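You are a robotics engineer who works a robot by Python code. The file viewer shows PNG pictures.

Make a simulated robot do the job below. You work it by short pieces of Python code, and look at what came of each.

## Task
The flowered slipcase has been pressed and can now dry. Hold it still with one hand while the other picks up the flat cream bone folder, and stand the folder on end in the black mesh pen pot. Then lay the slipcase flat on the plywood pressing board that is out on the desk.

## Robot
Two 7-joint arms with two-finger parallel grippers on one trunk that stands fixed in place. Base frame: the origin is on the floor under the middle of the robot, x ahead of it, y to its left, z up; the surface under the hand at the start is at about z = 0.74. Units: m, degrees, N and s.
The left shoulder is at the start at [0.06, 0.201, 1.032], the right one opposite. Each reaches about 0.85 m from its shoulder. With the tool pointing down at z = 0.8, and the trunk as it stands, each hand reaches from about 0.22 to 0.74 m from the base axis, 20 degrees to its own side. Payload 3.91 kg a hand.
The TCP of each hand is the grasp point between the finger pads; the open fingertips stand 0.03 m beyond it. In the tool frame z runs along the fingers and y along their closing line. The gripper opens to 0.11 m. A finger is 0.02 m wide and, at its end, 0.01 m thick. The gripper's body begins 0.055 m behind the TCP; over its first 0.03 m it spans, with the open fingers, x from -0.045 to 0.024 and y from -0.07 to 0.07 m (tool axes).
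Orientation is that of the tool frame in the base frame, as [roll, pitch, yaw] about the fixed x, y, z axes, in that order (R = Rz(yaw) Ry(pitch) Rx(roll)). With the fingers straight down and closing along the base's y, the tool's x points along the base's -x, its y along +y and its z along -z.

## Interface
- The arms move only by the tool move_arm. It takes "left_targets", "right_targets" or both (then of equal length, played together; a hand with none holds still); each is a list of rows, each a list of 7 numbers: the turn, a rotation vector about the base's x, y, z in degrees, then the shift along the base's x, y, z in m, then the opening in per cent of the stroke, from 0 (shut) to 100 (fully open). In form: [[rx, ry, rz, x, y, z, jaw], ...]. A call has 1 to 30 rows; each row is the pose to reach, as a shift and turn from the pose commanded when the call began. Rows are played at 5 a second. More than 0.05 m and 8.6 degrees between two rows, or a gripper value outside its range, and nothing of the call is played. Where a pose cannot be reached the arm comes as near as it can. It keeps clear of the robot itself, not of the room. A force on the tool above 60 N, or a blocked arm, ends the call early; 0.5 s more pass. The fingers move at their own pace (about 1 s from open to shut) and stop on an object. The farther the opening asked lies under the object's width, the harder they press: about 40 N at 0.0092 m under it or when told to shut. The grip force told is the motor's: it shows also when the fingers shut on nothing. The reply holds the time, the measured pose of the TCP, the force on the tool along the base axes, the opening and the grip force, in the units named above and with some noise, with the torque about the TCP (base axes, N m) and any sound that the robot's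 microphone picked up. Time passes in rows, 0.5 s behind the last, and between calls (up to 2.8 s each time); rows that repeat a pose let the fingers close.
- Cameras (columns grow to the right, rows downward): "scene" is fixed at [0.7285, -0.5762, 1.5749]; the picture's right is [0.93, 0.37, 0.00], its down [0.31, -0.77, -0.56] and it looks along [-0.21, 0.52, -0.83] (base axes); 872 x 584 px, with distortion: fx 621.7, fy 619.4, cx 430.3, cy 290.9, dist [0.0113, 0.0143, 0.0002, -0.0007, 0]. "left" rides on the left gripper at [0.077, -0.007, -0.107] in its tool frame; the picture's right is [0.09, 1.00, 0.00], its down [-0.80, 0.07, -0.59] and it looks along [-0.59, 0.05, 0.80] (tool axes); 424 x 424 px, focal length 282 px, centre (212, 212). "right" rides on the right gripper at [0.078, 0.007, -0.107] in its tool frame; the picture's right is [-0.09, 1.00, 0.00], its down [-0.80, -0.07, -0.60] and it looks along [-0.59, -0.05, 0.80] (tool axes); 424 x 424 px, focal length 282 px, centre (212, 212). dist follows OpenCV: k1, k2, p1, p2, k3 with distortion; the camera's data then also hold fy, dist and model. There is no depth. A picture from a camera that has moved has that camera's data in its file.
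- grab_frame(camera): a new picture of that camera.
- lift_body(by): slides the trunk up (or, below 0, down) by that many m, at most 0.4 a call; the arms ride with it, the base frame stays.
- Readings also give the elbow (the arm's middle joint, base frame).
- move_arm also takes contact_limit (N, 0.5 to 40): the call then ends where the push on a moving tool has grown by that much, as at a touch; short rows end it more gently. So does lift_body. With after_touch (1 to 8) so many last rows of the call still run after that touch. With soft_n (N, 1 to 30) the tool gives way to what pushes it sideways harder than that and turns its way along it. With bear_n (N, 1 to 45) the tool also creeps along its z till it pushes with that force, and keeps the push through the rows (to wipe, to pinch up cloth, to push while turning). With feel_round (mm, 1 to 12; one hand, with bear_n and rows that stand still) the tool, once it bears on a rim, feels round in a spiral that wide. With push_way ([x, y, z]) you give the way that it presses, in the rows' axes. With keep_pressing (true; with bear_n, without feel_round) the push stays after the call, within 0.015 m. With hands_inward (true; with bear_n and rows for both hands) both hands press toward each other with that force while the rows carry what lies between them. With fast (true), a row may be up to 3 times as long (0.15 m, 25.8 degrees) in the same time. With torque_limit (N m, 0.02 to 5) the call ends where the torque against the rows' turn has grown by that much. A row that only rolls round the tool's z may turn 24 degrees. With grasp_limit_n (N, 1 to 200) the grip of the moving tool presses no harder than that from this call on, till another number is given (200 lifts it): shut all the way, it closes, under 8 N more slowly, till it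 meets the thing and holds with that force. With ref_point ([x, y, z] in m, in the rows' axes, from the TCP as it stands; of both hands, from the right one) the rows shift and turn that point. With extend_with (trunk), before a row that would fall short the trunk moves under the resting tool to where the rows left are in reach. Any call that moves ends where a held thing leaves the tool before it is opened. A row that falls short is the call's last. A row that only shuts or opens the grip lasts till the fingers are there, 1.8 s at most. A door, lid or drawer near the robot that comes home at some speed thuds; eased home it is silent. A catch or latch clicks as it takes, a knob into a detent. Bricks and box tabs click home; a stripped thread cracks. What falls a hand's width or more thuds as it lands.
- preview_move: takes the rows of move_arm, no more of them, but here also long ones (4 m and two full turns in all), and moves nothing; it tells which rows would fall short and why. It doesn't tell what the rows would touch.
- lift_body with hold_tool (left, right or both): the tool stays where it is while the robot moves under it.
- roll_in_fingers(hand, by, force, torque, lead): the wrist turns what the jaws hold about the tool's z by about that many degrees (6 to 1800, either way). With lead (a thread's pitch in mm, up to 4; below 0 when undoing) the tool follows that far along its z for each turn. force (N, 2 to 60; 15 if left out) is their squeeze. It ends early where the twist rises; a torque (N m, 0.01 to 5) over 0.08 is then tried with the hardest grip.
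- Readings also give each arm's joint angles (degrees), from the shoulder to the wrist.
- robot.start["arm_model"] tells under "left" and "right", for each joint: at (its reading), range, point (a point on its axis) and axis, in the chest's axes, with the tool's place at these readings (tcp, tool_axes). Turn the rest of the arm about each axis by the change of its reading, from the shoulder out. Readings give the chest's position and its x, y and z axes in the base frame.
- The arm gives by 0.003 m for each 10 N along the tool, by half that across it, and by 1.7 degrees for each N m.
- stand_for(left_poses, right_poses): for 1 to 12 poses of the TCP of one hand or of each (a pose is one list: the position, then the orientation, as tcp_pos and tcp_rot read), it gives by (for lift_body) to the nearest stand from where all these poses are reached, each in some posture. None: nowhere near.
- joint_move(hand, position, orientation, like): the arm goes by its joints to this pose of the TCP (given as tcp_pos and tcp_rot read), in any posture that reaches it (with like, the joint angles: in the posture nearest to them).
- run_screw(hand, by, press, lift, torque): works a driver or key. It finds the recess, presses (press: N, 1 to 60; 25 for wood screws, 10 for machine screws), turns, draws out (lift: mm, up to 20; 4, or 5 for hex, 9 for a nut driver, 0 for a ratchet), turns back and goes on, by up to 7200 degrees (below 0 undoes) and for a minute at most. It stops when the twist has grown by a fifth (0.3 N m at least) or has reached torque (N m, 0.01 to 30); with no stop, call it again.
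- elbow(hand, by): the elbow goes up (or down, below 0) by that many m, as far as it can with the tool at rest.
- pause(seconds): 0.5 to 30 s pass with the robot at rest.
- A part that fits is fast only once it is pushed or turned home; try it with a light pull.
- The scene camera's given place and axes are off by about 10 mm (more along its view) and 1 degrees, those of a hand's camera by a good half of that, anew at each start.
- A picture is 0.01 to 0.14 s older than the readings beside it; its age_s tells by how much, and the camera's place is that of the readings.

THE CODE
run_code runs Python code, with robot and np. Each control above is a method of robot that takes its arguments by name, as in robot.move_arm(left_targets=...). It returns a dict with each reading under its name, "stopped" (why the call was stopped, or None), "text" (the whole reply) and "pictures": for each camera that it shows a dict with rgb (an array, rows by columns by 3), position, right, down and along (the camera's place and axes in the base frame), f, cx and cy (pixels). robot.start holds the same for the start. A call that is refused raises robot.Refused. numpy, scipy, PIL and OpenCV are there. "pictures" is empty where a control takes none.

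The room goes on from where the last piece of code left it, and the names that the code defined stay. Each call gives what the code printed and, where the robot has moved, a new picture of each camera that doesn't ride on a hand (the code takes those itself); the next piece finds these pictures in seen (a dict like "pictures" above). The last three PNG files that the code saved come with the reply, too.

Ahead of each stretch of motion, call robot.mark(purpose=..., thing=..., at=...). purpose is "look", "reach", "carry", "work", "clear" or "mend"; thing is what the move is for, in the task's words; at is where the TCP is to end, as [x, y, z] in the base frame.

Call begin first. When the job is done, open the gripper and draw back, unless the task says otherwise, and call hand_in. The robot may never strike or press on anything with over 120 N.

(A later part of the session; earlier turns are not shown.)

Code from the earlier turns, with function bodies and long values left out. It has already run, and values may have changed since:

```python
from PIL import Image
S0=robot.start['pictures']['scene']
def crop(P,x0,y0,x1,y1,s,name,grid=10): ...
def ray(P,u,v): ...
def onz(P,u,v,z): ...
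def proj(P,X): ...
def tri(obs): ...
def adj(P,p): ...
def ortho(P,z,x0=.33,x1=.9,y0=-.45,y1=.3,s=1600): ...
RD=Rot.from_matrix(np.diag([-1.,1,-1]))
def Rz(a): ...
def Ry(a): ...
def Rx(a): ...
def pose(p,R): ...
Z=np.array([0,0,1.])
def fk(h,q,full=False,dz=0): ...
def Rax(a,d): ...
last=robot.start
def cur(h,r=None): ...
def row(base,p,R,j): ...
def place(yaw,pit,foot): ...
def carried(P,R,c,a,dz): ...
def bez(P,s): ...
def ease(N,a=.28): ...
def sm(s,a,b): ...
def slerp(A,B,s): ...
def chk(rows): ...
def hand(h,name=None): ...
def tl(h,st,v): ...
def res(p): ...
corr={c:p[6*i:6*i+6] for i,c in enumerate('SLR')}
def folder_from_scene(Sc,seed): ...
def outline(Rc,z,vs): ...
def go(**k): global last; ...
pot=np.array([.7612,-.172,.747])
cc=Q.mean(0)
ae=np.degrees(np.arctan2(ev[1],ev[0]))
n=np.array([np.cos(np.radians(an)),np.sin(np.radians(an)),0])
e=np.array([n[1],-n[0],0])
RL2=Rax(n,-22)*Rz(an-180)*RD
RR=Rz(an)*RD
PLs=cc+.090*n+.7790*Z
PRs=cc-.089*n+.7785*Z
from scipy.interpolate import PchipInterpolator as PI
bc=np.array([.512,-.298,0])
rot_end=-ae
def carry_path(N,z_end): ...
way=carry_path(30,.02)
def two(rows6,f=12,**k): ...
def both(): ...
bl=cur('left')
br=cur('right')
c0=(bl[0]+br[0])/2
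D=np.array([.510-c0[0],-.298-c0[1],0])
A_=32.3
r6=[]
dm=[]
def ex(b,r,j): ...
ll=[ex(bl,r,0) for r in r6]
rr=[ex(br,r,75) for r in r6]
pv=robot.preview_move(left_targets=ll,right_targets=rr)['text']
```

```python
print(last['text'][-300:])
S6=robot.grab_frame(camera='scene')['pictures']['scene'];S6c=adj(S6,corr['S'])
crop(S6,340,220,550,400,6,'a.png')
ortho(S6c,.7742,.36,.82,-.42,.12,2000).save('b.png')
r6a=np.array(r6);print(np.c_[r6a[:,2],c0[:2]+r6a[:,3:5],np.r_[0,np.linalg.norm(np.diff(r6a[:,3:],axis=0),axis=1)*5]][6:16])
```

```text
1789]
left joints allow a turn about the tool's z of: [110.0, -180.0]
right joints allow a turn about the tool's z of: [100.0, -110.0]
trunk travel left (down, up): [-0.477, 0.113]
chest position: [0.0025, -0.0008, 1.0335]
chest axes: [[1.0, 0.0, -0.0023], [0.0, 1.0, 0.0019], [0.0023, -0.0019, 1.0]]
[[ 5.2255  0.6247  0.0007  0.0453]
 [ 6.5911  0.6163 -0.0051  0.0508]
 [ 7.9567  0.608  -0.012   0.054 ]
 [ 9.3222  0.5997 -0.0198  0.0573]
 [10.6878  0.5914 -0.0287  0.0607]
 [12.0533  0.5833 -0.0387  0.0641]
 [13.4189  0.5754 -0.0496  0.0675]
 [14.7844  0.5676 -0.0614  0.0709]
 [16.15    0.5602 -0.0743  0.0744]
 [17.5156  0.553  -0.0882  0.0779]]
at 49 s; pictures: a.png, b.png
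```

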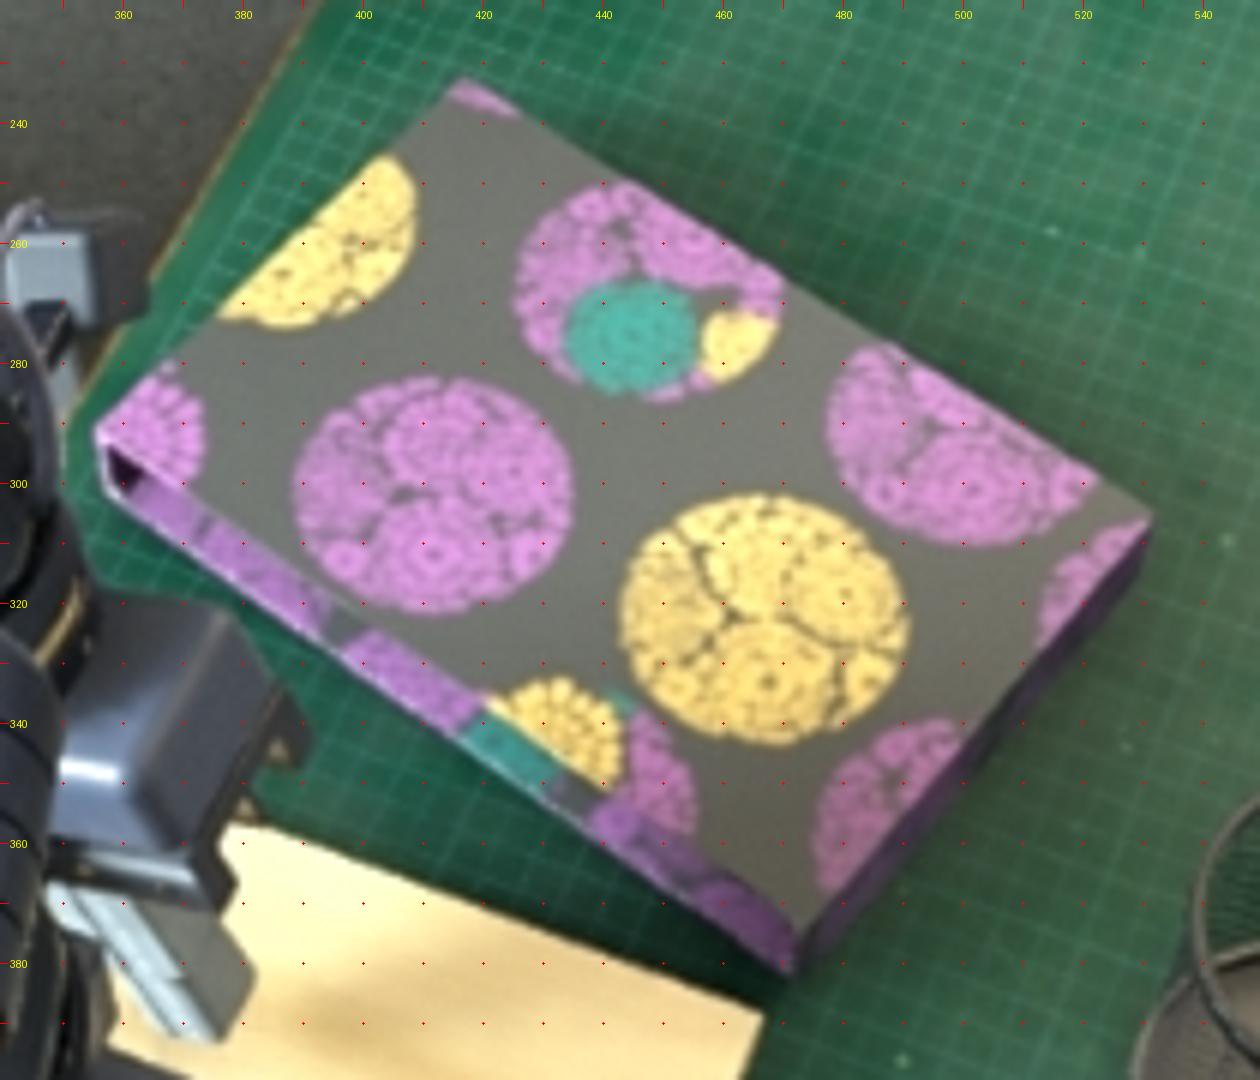

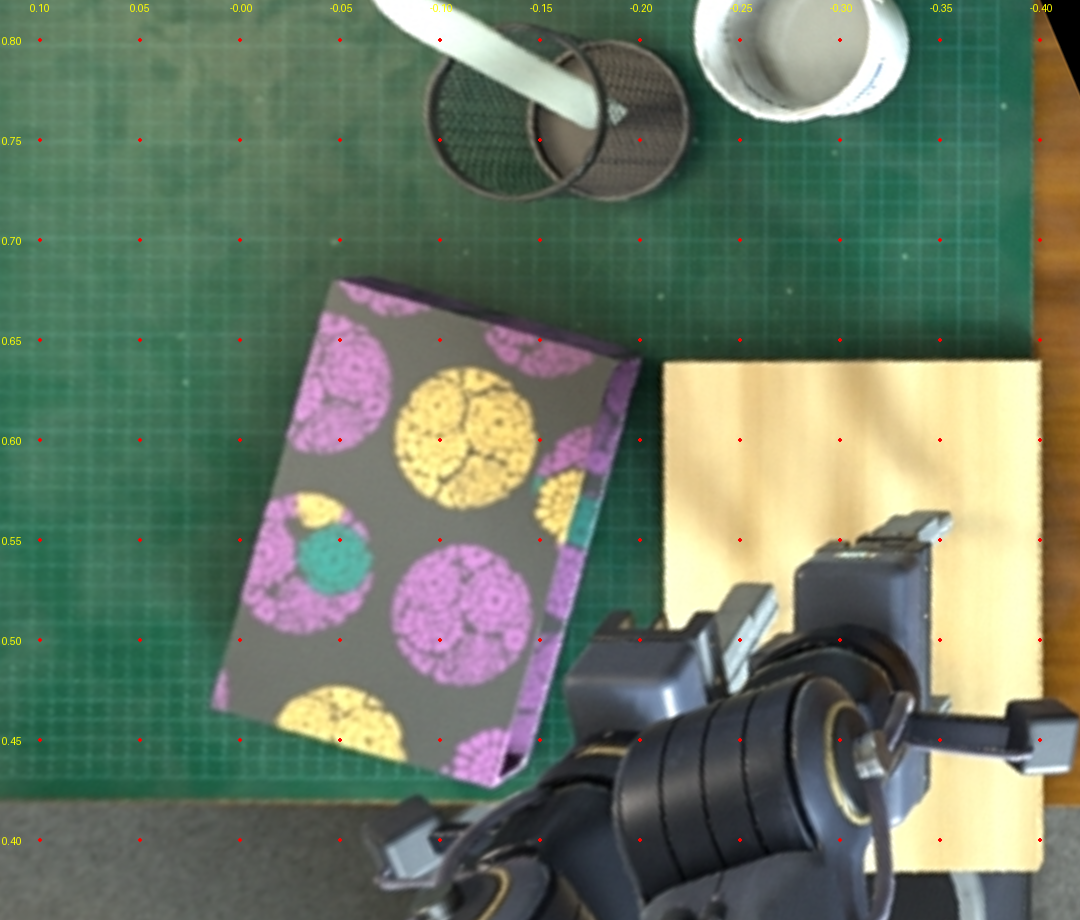

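```python
Q=np.array([onz(S6c,*uv,.7742) for uv in [(355,290.5),(416.5,232),(532,305),(473,374.3)]]);print(Q)
cc=Q.mean(0);cc[2]=0
ev=(Q[2]-Q[1])+(Q[3]-Q[0]);ae=np.degrees(np.arctan2(ev[1],ev[0]));print(cc,ae)
an=ae+90;n=np.array([np.cos(np.radians(an)),np.sin(np.radians(an)),0]);e=np.array([n[1],-n[0],0])
print((Q-cc)@n,(Q-cc)@e)
bl=(cur('left')[0]+[-.001,-.001,0],Rz(A_)*RL2);br=(cur('right')[0]+[-.001,.003,0],Rz(A_)*RR)
RL3=Rax(n,-22)*Rz(an-180)*RD;RR3=Rz(an)*RD
PLs=cc+.089*n+.7785*Z;PRs=cc-.088*n+.778*Z
TL=PLs+.02*Z+.003*n;TR=PRs+.02*Z-.002*n
ss=ease(18);l0=bl[0]
fz=PI([0,.2,.5,.8,1],[l0[2],.825,.832,.822,TL[2]]);ft=PI([0,.1,.7,.85,1],[0,.08,.94,.995,1])
lp=[]
for s in ss:
    q=l0+(TL-l0)*ft(s);q[2]=fz(s);lp.append((q,slerp(bl[1],RL3,s)))
rp=[(bez([br[0],br[0]+[0,.0,.008],TR+[0,-.01,.012],TR],s),slerp(br[1],RR3,s)) for s in ss]
print(np.array([[(a-cc)@n-.01,a[2]-.031,np.linalg.norm(a-b_)] for (a,_),(b_,_) in zip(lp,rp)]))
ll=[row(bl,*q,0) for q in lp];rr=[row(br,*q,75) for q in rp]
pv=robot.preview_move(left_targets=ll,right_targets=rr)['text'];print(pv)
clear=all(a[2]-.031>.782 for a,_ in lp if abs((a-cc)@n)<.087)
if chk(ll) and chk(rr) and 'every row' in pv and clear:
    robot.mark(purpose='mend',thing='flowered slipcase',at=[float(v) for v in PRs])
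    go(left_targets=ll,right_targets=rr)
    L12,R12=both()
print(TL,TR,clear)
```

```text
[[ 0.4256 -0.1259  0.7742]
 [ 0.466   0.0152  0.7742]
 [ 0.6803 -0.0463  0.7742]
 [ 0.6391 -0.188   0.7742]]
[ 0.5527 -0.0862  0.    ] -16.11164771276071
[-0.0733  0.0733  0.0738 -0.0738] [-0.1111 -0.1115  0.1114  0.1112]
[[-0.1849  0.7712  0.0858]
 [-0.1794  0.7757  0.0906]
 [-0.1702  0.7822  0.0977]
 [-0.1546  0.7893  0.1084]
 [-0.1289  0.7944  0.1243]
 [-0.0973  0.7971  0.1426]
 [-0.0629  0.7992  0.1614]
 [-0.0281  0.8005  0.1792]
 [ 0.0048  0.801   0.1942]
 [ 0.0334  0.8002  0.2047]
 [ 0.0552  0.7982  0.2092]
 [ 0.0684  0.7952  0.2061]
 [ 0.0772  0.7915  0.2008]
 [ 0.0808  0.7861  0.1931]
 [ 0.0816  0.7794  0.187 ]
 [ 0.0819  0.7735  0.1838]
 [ 0.082   0.7695  0.1824]
 [ 0.082   0.7675  0.182 ]]
every row is in reach
rows 18 max step 0.0349 1.15
rows 18 max step 0.018 1.15
t: 53.2
left_tcp_pos: [0.5782, 0.0033, 0.7977]
left_tcp_rot: [158.2, 0.0, 73.8]
left_wrist_force: [1.6, -0.6, 0.2]
left_ft_torque: [0.01, 0.01, -0.02]
left_width: 0.0
left_grasp_force: 31.1
left_joint angles: [-20.4, 61.8, -2.5, 85.3, -46.6, 23.6, -48.8]
left_elbow: [0.3387, 0.1584, 1.2209]
right_tcp_pos: [0.5316, -0.1704, 0.7983]
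right_tcp_rot: [179.6, 0.3, -106.1]
right_wrist_force: [-0.3, 0.7, -0.3]
right_ft_torque: [-0.01, 0.0, 0.02]
right_width: 0.0811
right_grasp_force: 0.0
right_joint angles: [15.6, 56.9, 27.7, 86.9, -55.3, 55.7, -34.0]
right_elbow: [0.3343, -0.3354, 1.1808]
[0.5783 0.0022 0.7985] [ 0.5278 -0.1727  0.798 ] True
at 53 s; pictures: scene, h.png
```

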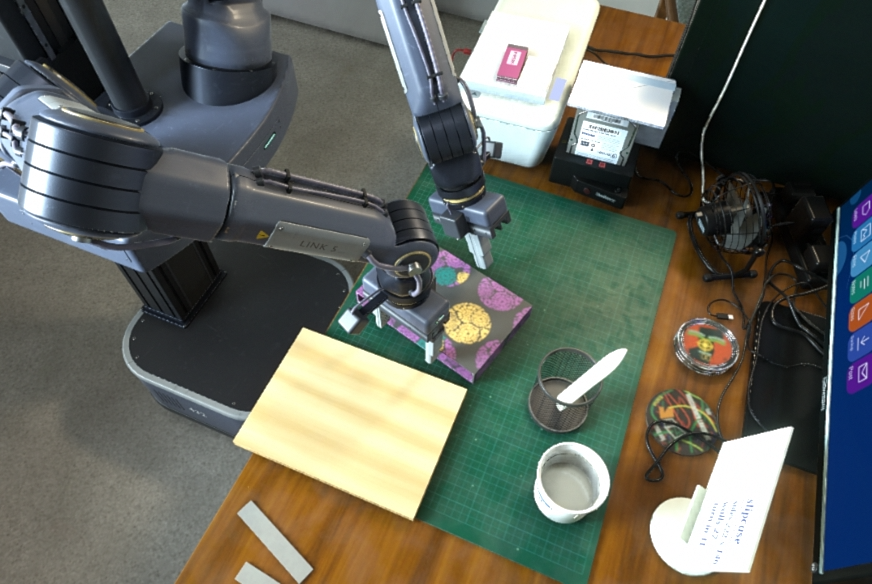

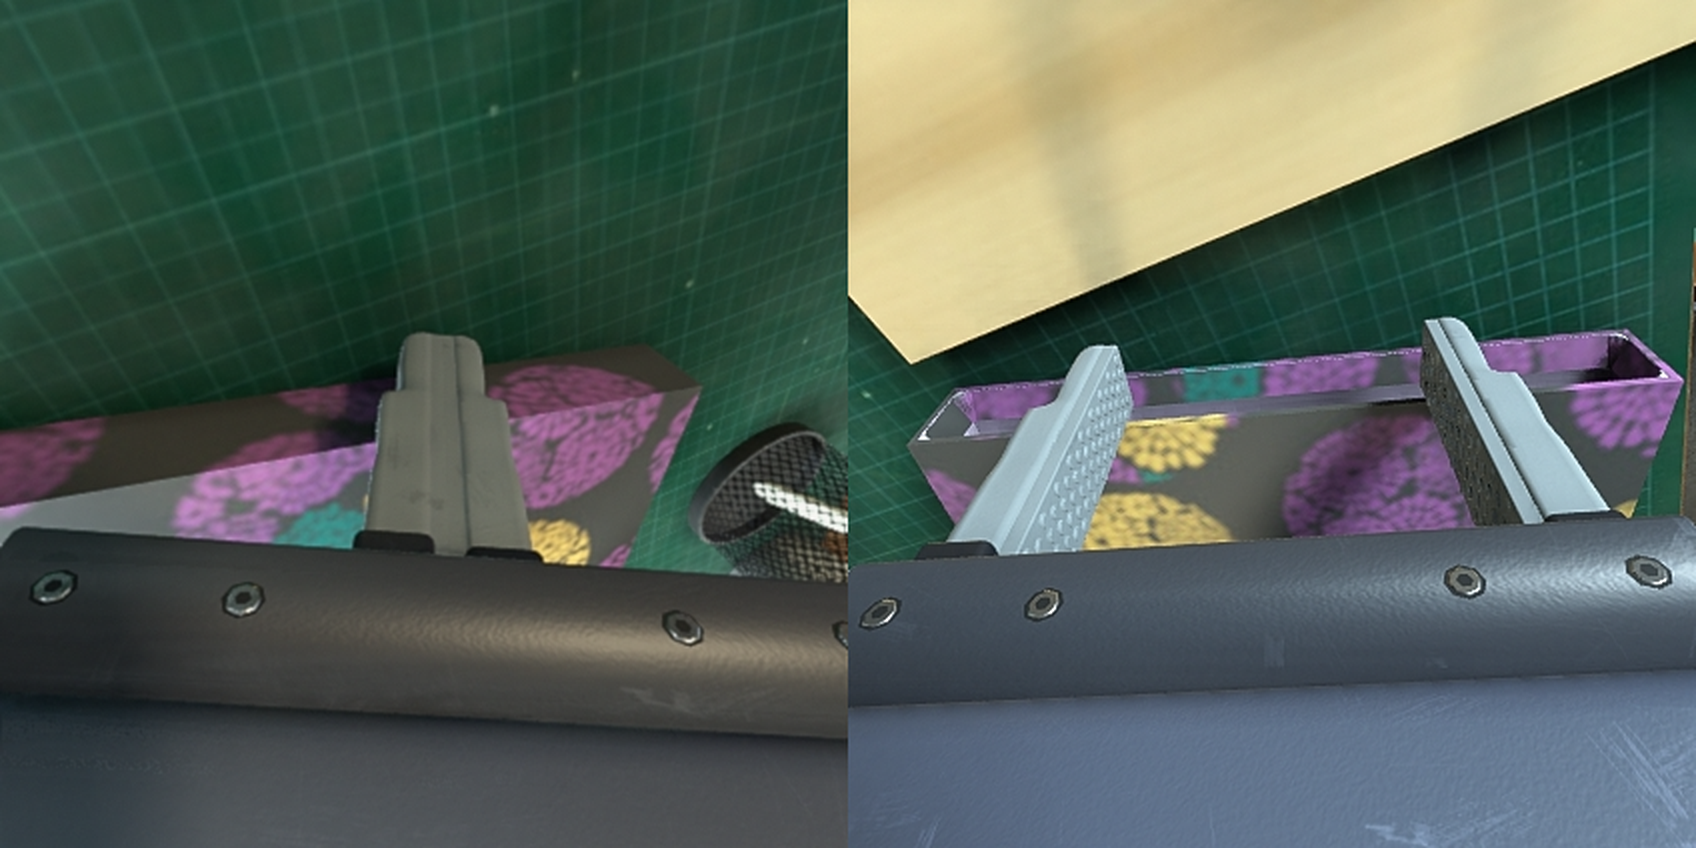

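```python
Rc=adj(R12,corr['R'])
for uv in [(29.5,221.3),(417.5,190.5)]:
    q=onz(Rc,*uv,.7742)-cc;print(q@n,q@e)
dl=-.006*n-.0205*Z;dr=-.002*e-.0215*Z
go(left_targets=[[0,0,0,*[float(v) for v in dl*s],0] for s in ease(5)],right_targets=[[0,0,0,*[float(v) for v in dr*s],75] for s in ease(5)])
if abs(last['left_wrist_force'][2])<3 and abs(last['right_wrist_force'][2])<3:
    two([[0]*6]*6,f=22)
L13,R13=both()
for h in('left','right'): print((cur(h)[0]-cc)@n,(cur(h)[0]-cc)@e)
```

```text
-0.07318935597304946 0.11233104933401228
-0.07261485326194789 -0.11170177450375232
t: 54.8
left_tcp_pos: [0.5774, -0.0045, 0.7768]
left_tcp_rot: [158.2, 0.0, 73.8]
left_wrist_force: [-0.5, -0.2, -0.1]
left_ft_torque: [0.03, -0.01, 0.01]
left_width: 0.0
left_grasp_force: 31.4
left_joint angles: [-21.6, 64.8, -4.1, 84.4, -47.2, 21.5, -46.7]
left_elbow: [0.3444, 0.1477, 1.206]
right_tcp_pos: [0.5295, -0.1714, 0.7769]
right_tcp_rot: [179.6, 0.2, -106.1]
right_wrist_force: [0.6, 0.5, 0.5]
right_ft_torque: [0.0, -0.01, -0.02]
right_width: 0.0811
right_grasp_force: 0.0
right_joint angles: [15.7, 59.0, 26.2, 87.1, -56.7, 53.3, -33.0]
right_elbow: [0.3399, -0.3366, 1.1746]
t: 56.2
left_tcp_pos: [0.5768, -0.0071, 0.7775]
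left_tcp_rot: [158.3, -0.9, 74.2]
left_wrist_force: [6.5, 21.1, 2.5]
left_mean force: [5.35, 14.15, 1.4]
left_ft_torque: [0.07, -0.08, -0.09]
left_width: 0.0
left_grasp_force: 30.7
left_joint angles: [-22.8, 65.2, -4.8, 84.0, -47.2, 22.2, -45.7]
left_elbow: [0.3433, 0.1388, 1.2097]
right_tcp_pos: [0.5302, -0.1669, 0.7773]
right_tcp_rot: [179.3, -0.9, -105.8]
right_wrist_force: [-6.9, -22.1, 4.8]
right_mean force: [-6.08, -15.15, 3.3]
right_ft_torque: [-0.02, 0.14, 0.44]
right_width: 0.0816
right_grasp_force: 1.5
right_joint angles: [14.5, 59.6, 25.9, 86.1, -56.7, 54.6, -33.0]
right_elbow: [0.3428, -0.328, 1.1697]
0.08270004946705238 0.0011475759958918265
-0.0837554117624147 0.0007239878877307492
at 56 s; pictures: scene, h.png
```

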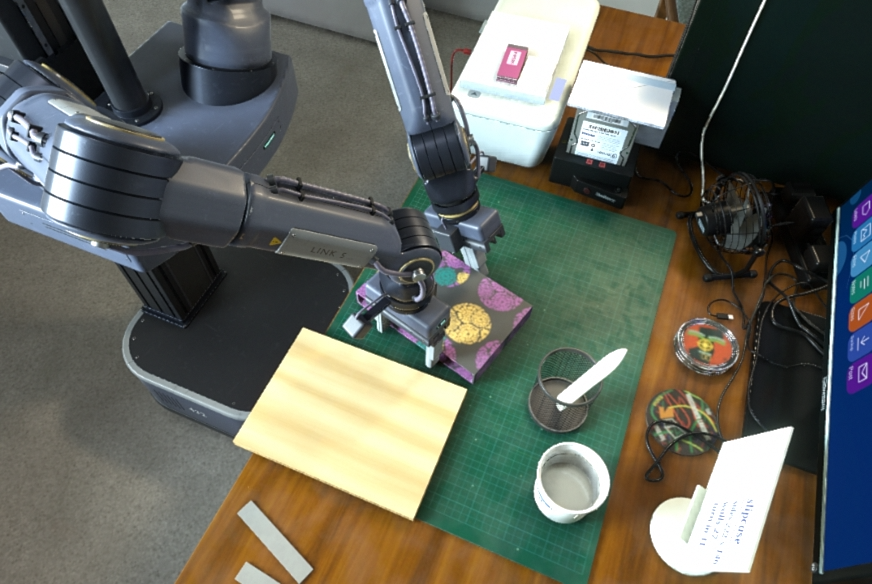

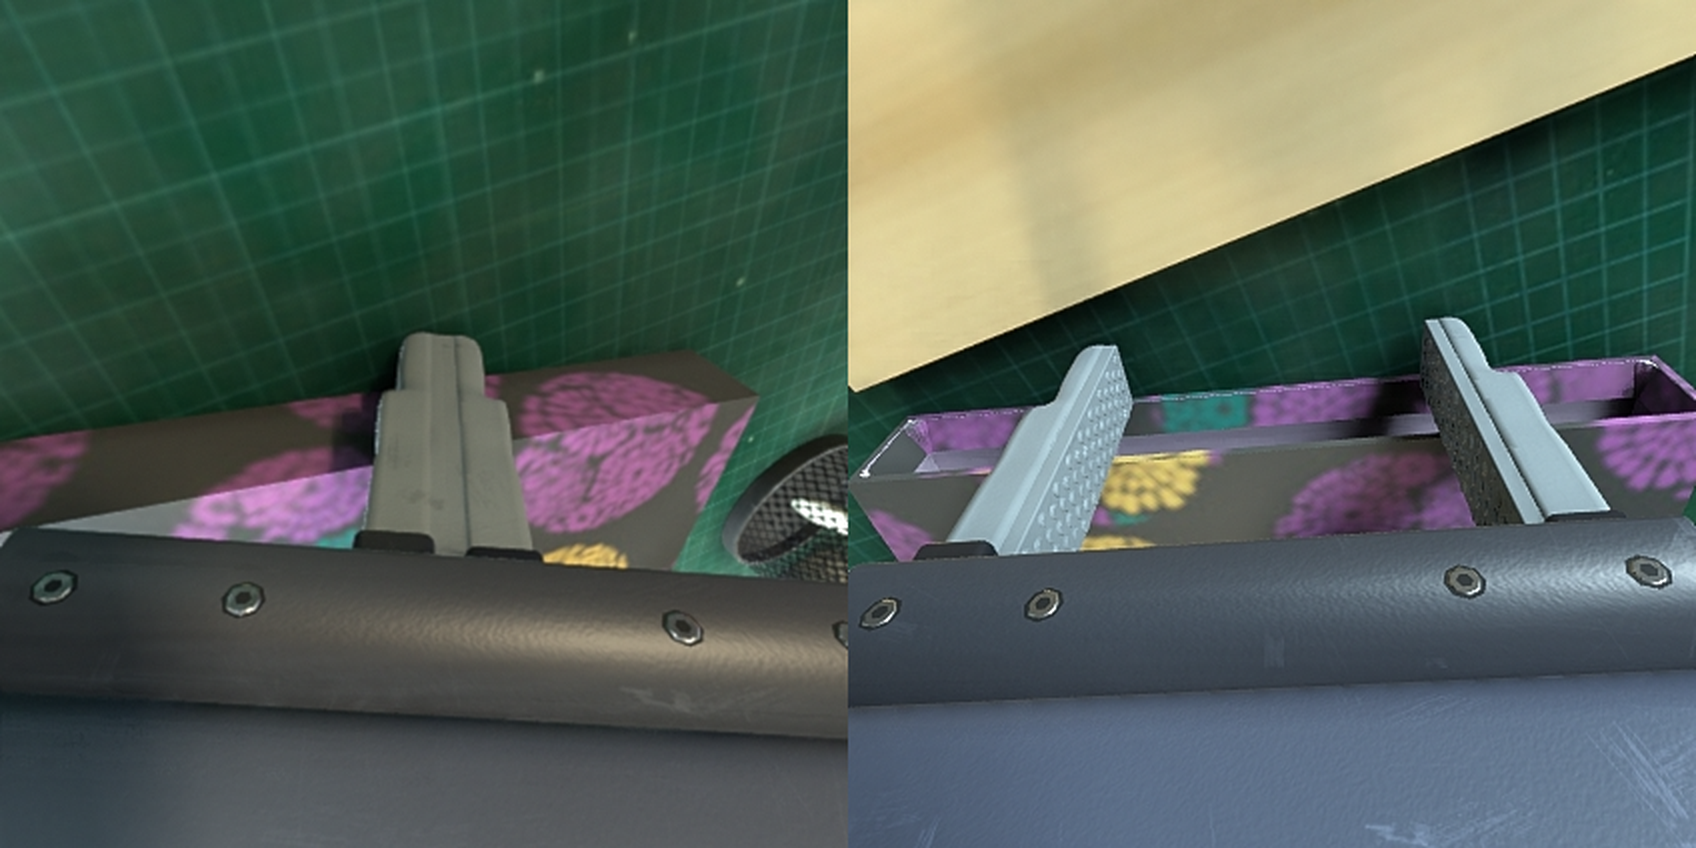

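```python
bl=cur('left');br=cur('right');c0=(bl[0]+br[0])/2
D=np.array([.510-c0[0],-.298-c0[1],0]);A_=-ae-.3
k=.28
r6=[]
for s in ease(19,.2):
    t,z=bez([[0,0],[0,.03],[.05,.027],[k,.027]],PI([0,.3,.6,1],[0,.4,.76,1])(s))
    r6.append([0,0,A_*t,D[0]*t,D[1]*t,z])
print(np.array(r6)[:,2:])
ll=[ex(bl,r,0) for r in r6];rr=[ex(br,r,75) for r in r6];chk(ll);chk(rr)
pv=robot.preview_move(left_targets=ll,right_targets=rr)['text'];print(pv)
robot.mark(purpose='carry',thing='flowered slipcase',at=[.510,-.381,.789])
if 'every row' in pv:
    two(r6,f=22)
    L14,R14=both()
```

```text
[[ 0.0008 -0.     -0.      0.0016]
 [ 0.0091 -0.     -0.0001  0.0051]
 [ 0.0404 -0.0001 -0.0005  0.0097]
 [ 0.1225 -0.0003 -0.0016  0.0148]
 [ 0.2539 -0.0007 -0.0034  0.0187]
 [ 0.4381 -0.0012 -0.0058  0.0217]
 [ 0.6835 -0.0019 -0.0091  0.0238]
 [ 1.0088 -0.0028 -0.0135  0.0254]
 [ 1.4029 -0.0039 -0.0187  0.0263]
 [ 1.8319 -0.005  -0.0244  0.0268]
 [ 2.2407 -0.0062 -0.0299  0.027 ]
 [ 2.6178 -0.0072 -0.0349  0.0271]
 [ 3.008  -0.0083 -0.0401  0.0271]
 [ 3.3961 -0.0093 -0.0453  0.0271]
 [ 3.7626 -0.0104 -0.0502  0.027 ]
 [ 4.0862 -0.0112 -0.0545  0.027 ]
 [ 4.2838 -0.0118 -0.0572  0.027 ]
 [ 4.3876 -0.0121 -0.0586  0.027 ]
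 [ 4.4273 -0.0122 -0.0591  0.027 ]]
rows 19 max step 0.0059 0.43
rows 19 max step 0.0059 0.43
every row is in reach
t: 60.4
left_tcp_pos: [0.5592, -0.0642, 0.804]
left_tcp_rot: [158.4, -0.9, 78.5]
left_wrist_force: [5.7, 20.6, -0.4]
left_ft_torque: [0.07, 0.0, -0.13]
left_width: 0.0
left_grasp_force: 31.5
left_joint angles: [-31.4, 65.9, -5.2, 81.2, -44.1, 28.5, -37.4]
left_elbow: [0.3236, 0.0988, 1.2217]
right_tcp_pos: [0.5258, -0.2266, 0.8027]
right_tcp_rot: [179.5, -0.8, -101.6]
right_wrist_force: [-4.5, -21.7, -0.3]
right_ft_torque: [-0.12, -0.01, 0.26]
right_width: 0.0816
right_grasp_force: 0.5
right_joint angles: [21.4, 53.3, 27.3, 88.4, -54.9, 55.6, -44.7]
right_elbow: [0.3116, -0.3654, 1.1896]
at 60 s; pictures: scene, h.png
```

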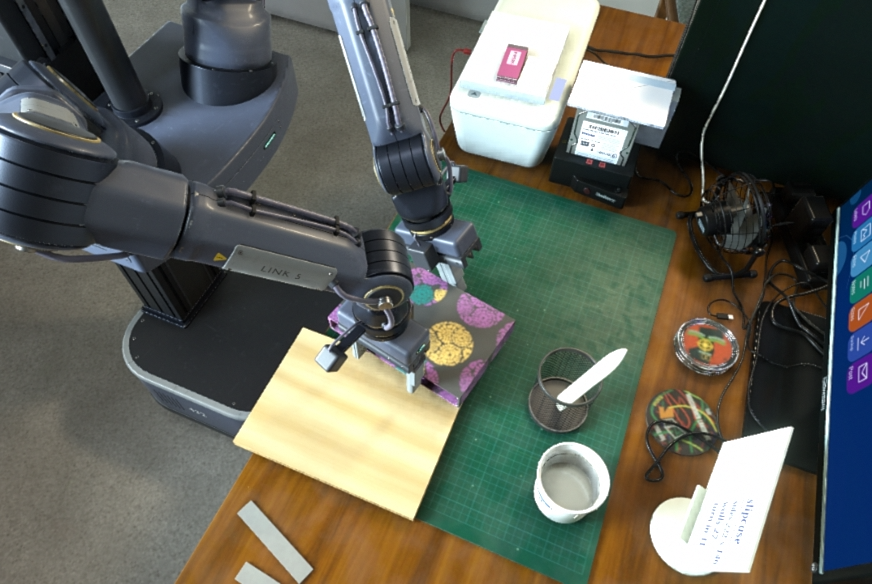

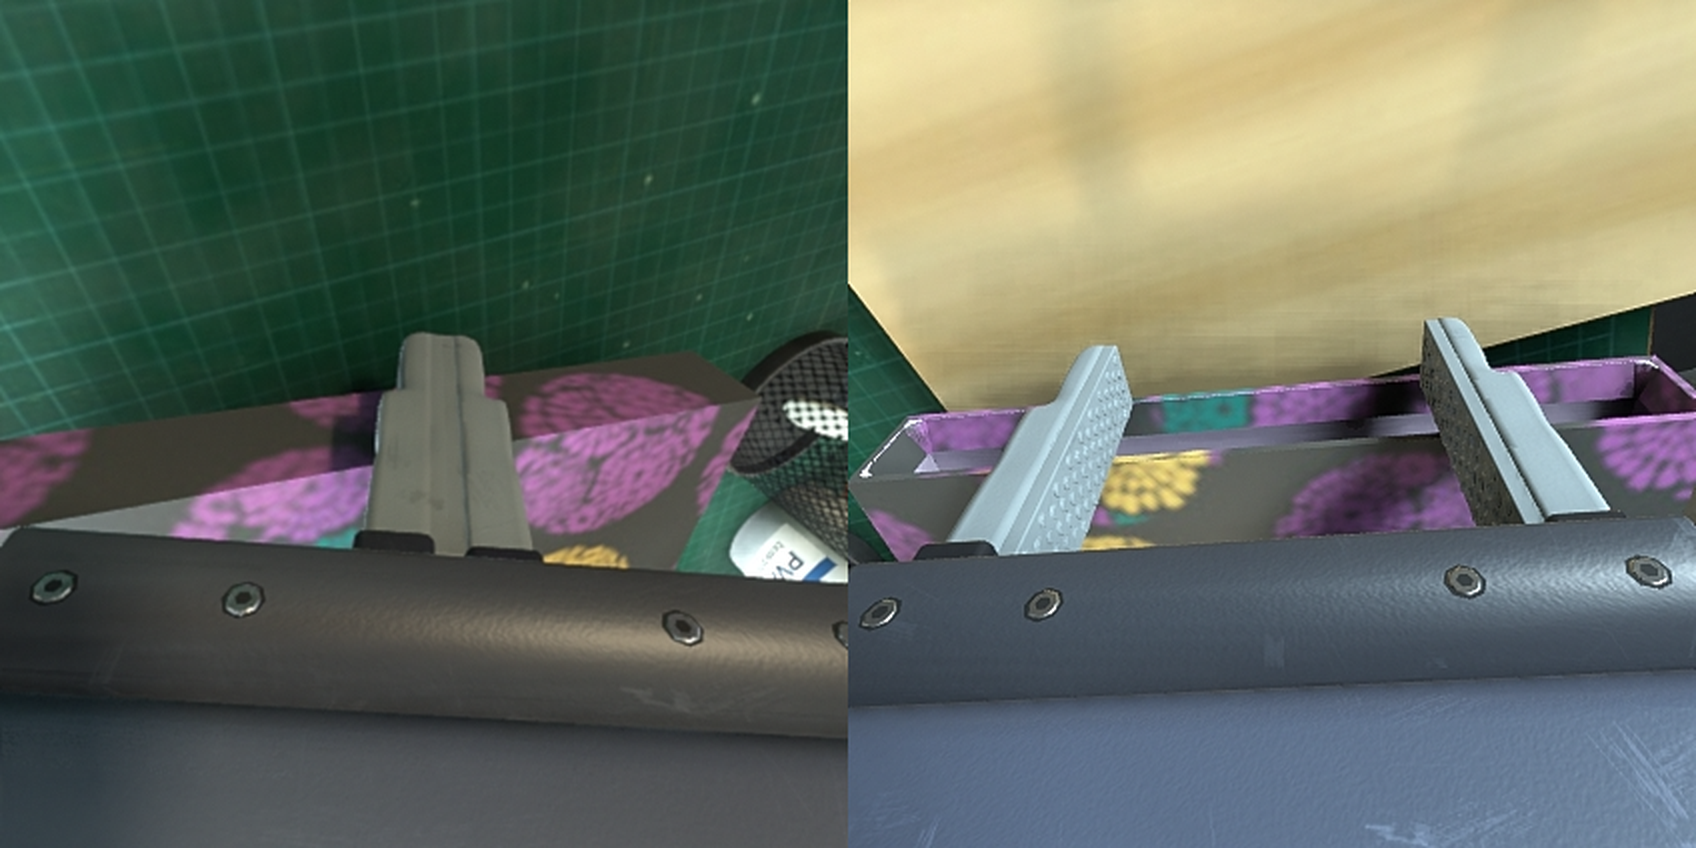

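```python
bl=cur('left');br=cur('right');c0=(bl[0]+br[0])/2
D=np.array([.509-c0[0],-.297-c0[1],0]);A_=11.5
r6=[[0,0,A_*s,D[0]*s,D[1]*s,-.007*sm(s,.7,1.05)] for s in ease(30,.18)]
ll=[ex(bl,r,0) for r in r6];rr=[ex(br,r,75) for r in r6];chk(ll);chk(rr)
pv=robot.preview_move(left_targets=ll,right_targets=rr)['text'];print(pv)
if 'every row' in pv:
    two(r6,f=22)
    L15,R15=both()
```

```text
rows 30 max step 0.0064 0.45
rows 30 max step 0.0061 0.45
every row is in reach
t: 66.8
left_tcp_pos: [0.5124, -0.2162, 0.7946]
left_tcp_rot: [158.4, -0.9, 89.6]
left_wrist_force: [0.7, 21.9, -1.2]
left_ft_torque: [0.11, 0.03, -0.15]
left_width: 0.0
left_grasp_force: 30.8
left_joint angles: [-47.7, 80.9, -5.0, 60.0, -36.6, 44.5, -19.7]
left_elbow: [0.2859, -0.0115, 1.1696]
right_tcp_pos: [0.5087, -0.382, 0.7979]
right_tcp_rot: [-179.9, -0.7, -90.8]
right_wrist_force: [-0.2, -21.6, -0.4]
right_ft_torque: [-0.11, -0.06, 0.11]
right_width: 0.0816
right_grasp_force: 0.6
right_joint angles: [39.7, 49.4, 28.9, 84.6, -53.1, 54.8, -76.5]
right_elbow: [0.2577, -0.4303, 1.1844]
at 67 s; pictures: scene, h.png
```

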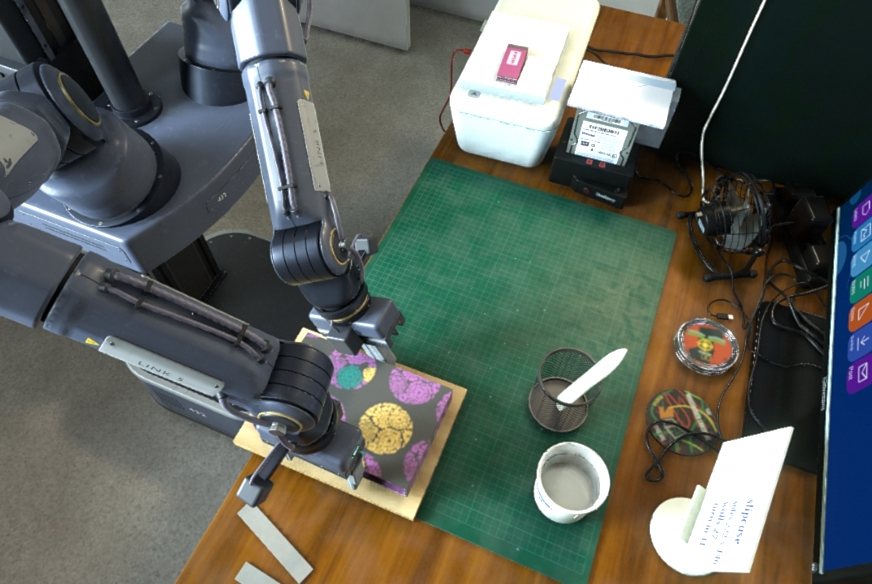

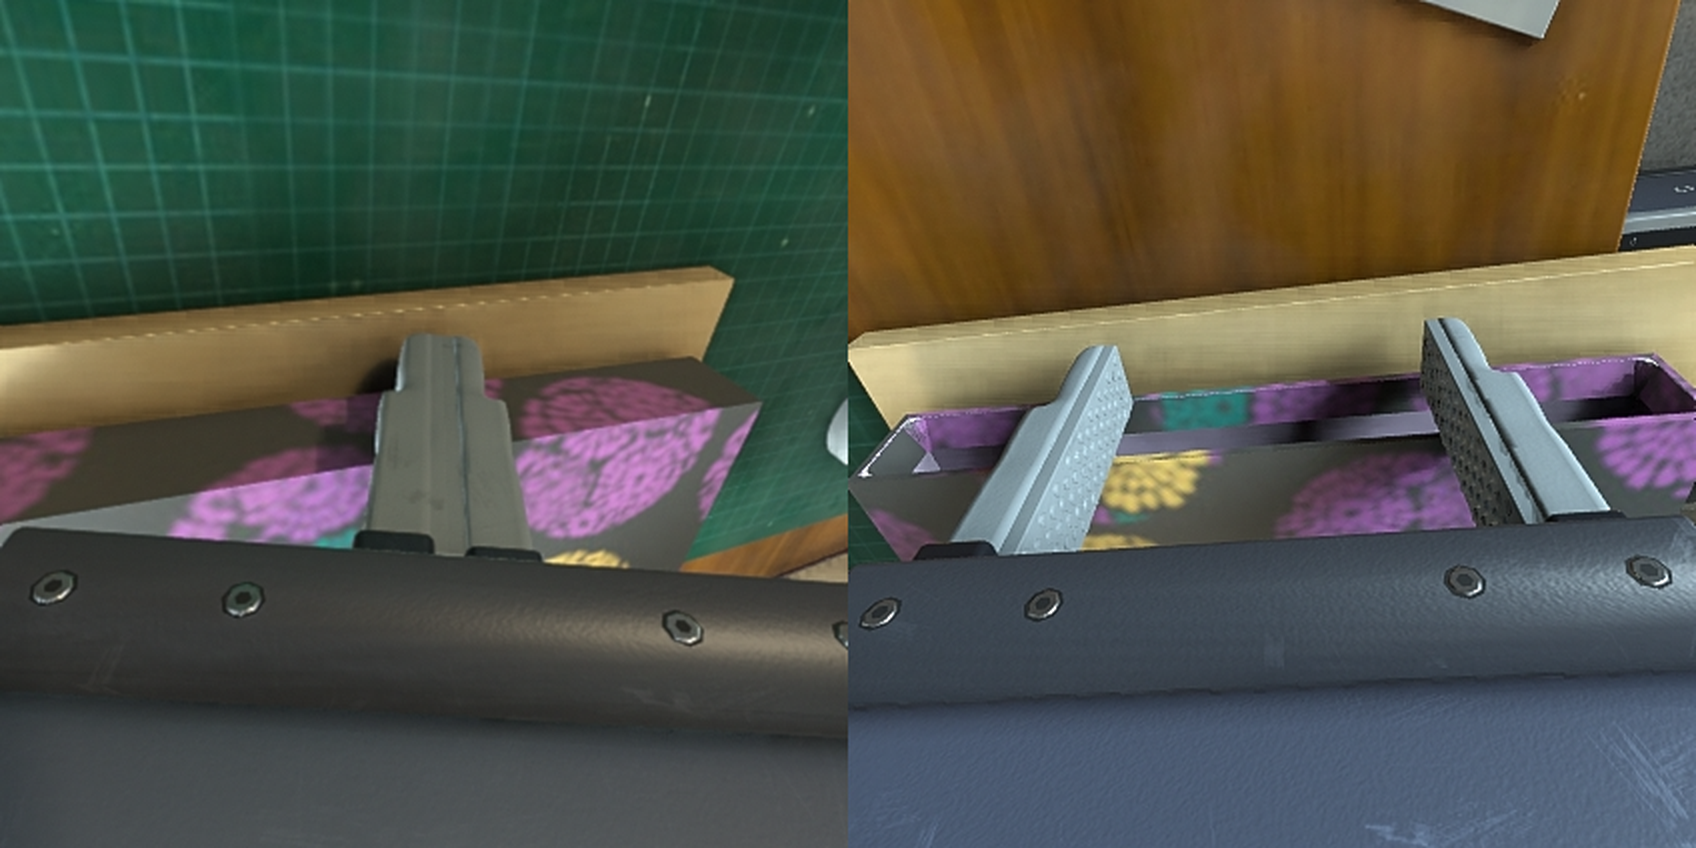

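```python
two([[.7*s,0,0,0,0,-.0072*s] for s in ease(5)],f=20)
L16,R16=both()
```

```text
t: 68.2
left_tcp_pos: [0.5119, -0.2174, 0.7897]
left_tcp_rot: [158.5, -1.5, 89.9]
left_wrist_force: [-0.4, 20.3, 2.4]
left_ft_torque: [0.07, 0.15, -0.16]
left_width: 0.0
left_grasp_force: 30.8
left_joint angles: [-47.8, 81.8, -5.1, 59.1, -36.6, 45.3, -19.7]
left_elbow: [0.285, -0.0157, 1.1607]
right_tcp_pos: [0.5087, -0.3819, 0.7903]
right_tcp_rot: [179.5, -0.3, -90.5]
right_wrist_force: [-0.5, -20.5, -0.5]
right_ft_torque: [-0.1, 0.23, 0.04]
right_width: 0.0816
right_grasp_force: 1.3
right_joint angles: [39.7, 50.7, 28.7, 83.6, -53.0, 55.0, -77.3]
right_elbow: [0.26, -0.4309, 1.1788]
at 68 s; pictures: scene, h.png
```

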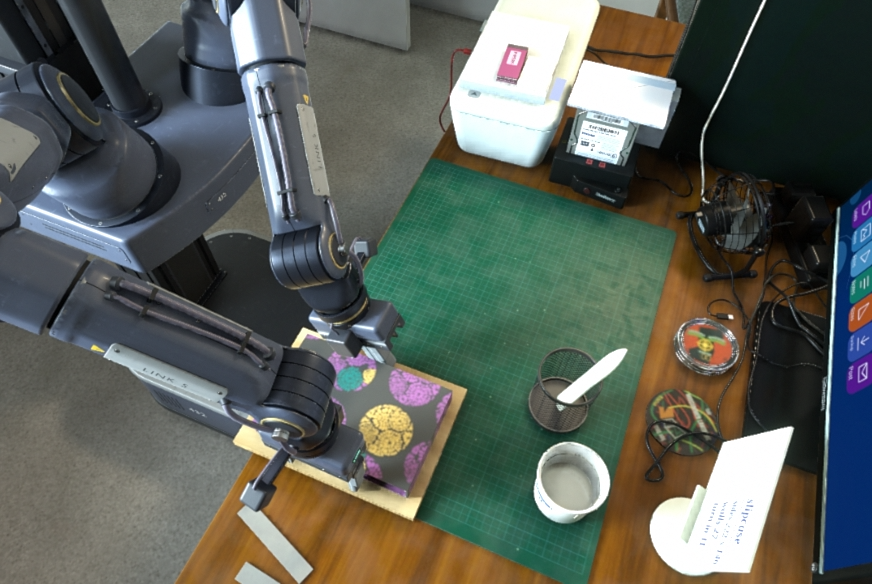

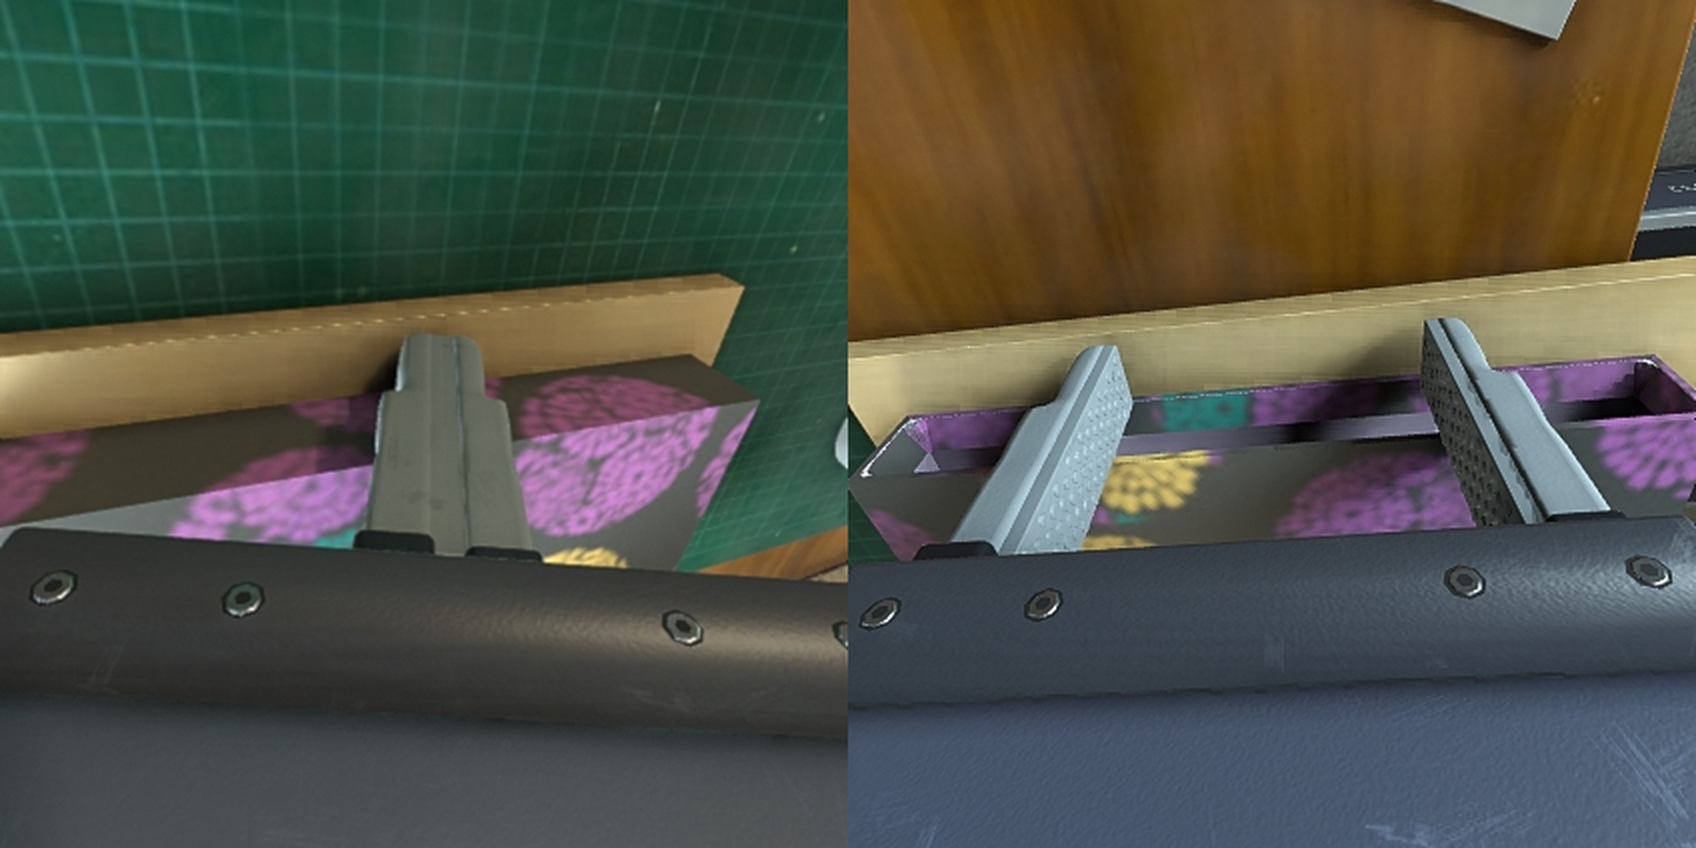

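```python
pre=[.003,.008,.015]
ss=ease(10,.3)
ll=[[0,0,0,0,y,0,0] for y in pre]+[[0,0,0,*[float(v) for v in bez([[0,.015,0],[0,.05,.02],[-.03,.15,.15]],s)],float(100*sm(s,.2,.9))] for s in ss]
rr=[[0,0,0,0,-y,0,75] for y in pre]+[[0,0,0,*[float(v) for v in bez([[0,-.015,0],[0,-.045,.02],[-.08,-.10,.15]],s)],float(75+25*sm(s,.2,.9))] for s in ss]
pv=robot.preview_move(left_targets=ll,right_targets=rr)['text'];print(pv)
if chk(ll) and chk(rr) and 'every row' in pv:
    robot.mark(purpose='clear',thing='flowered slipcase',at=[float(v) for v in cur('right')[0]+[-.08,-.10,.15]])
    go(left_targets=ll,right_targets=rr)
    L17,R17=both()
S7=robot.grab_frame(camera='scene')['pictures']['scene']
crop(S7,220,310,660,530,3,'a.png')
Image.fromarray(np.clip(np.abs(S7['rgb'].astype(int)-S0['rgb'])*3,0,255).astype(np.uint8)).save('b.png')
```

```text
every row is in reach
rows 13 max step 0.0353 0.0
rows 13 max step 0.0339 0.0
t: 72.0
left_tcp_pos: [0.479, -0.0755, 0.9416]
left_tcp_rot: [158.2, -0.5, 89.6]
left_wrist_force: [0.7, -0.4, -0.7]
left_ft_torque: [0.0, 0.0, 0.0]
left_width: 0.1092
left_grasp_force: 0.1
left_joint angles: [-45.0, 46.5, -6.2, 92.4, -37.7, 43.1, -25.1]
left_elbow: [0.2337, 0.1175, 1.3122]
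right_tcp_pos: [0.4297, -0.469, 0.9417]
right_tcp_rot: [179.7, 0.7, -90.2]
right_wrist_force: [0.2, 0.3, -0.4]
right_ft_torque: [-0.03, 0.0, 0.0]
right_width: 0.1077
right_grasp_force: 0.1
right_joint angles: [57.1, 27.5, 38.4, 87.2, -37.9, 67.3, -98.8]
right_elbow: [0.1461, -0.4272, 1.2708]
at 72 s; pictures: scene, h.png, a.png, b.png
```

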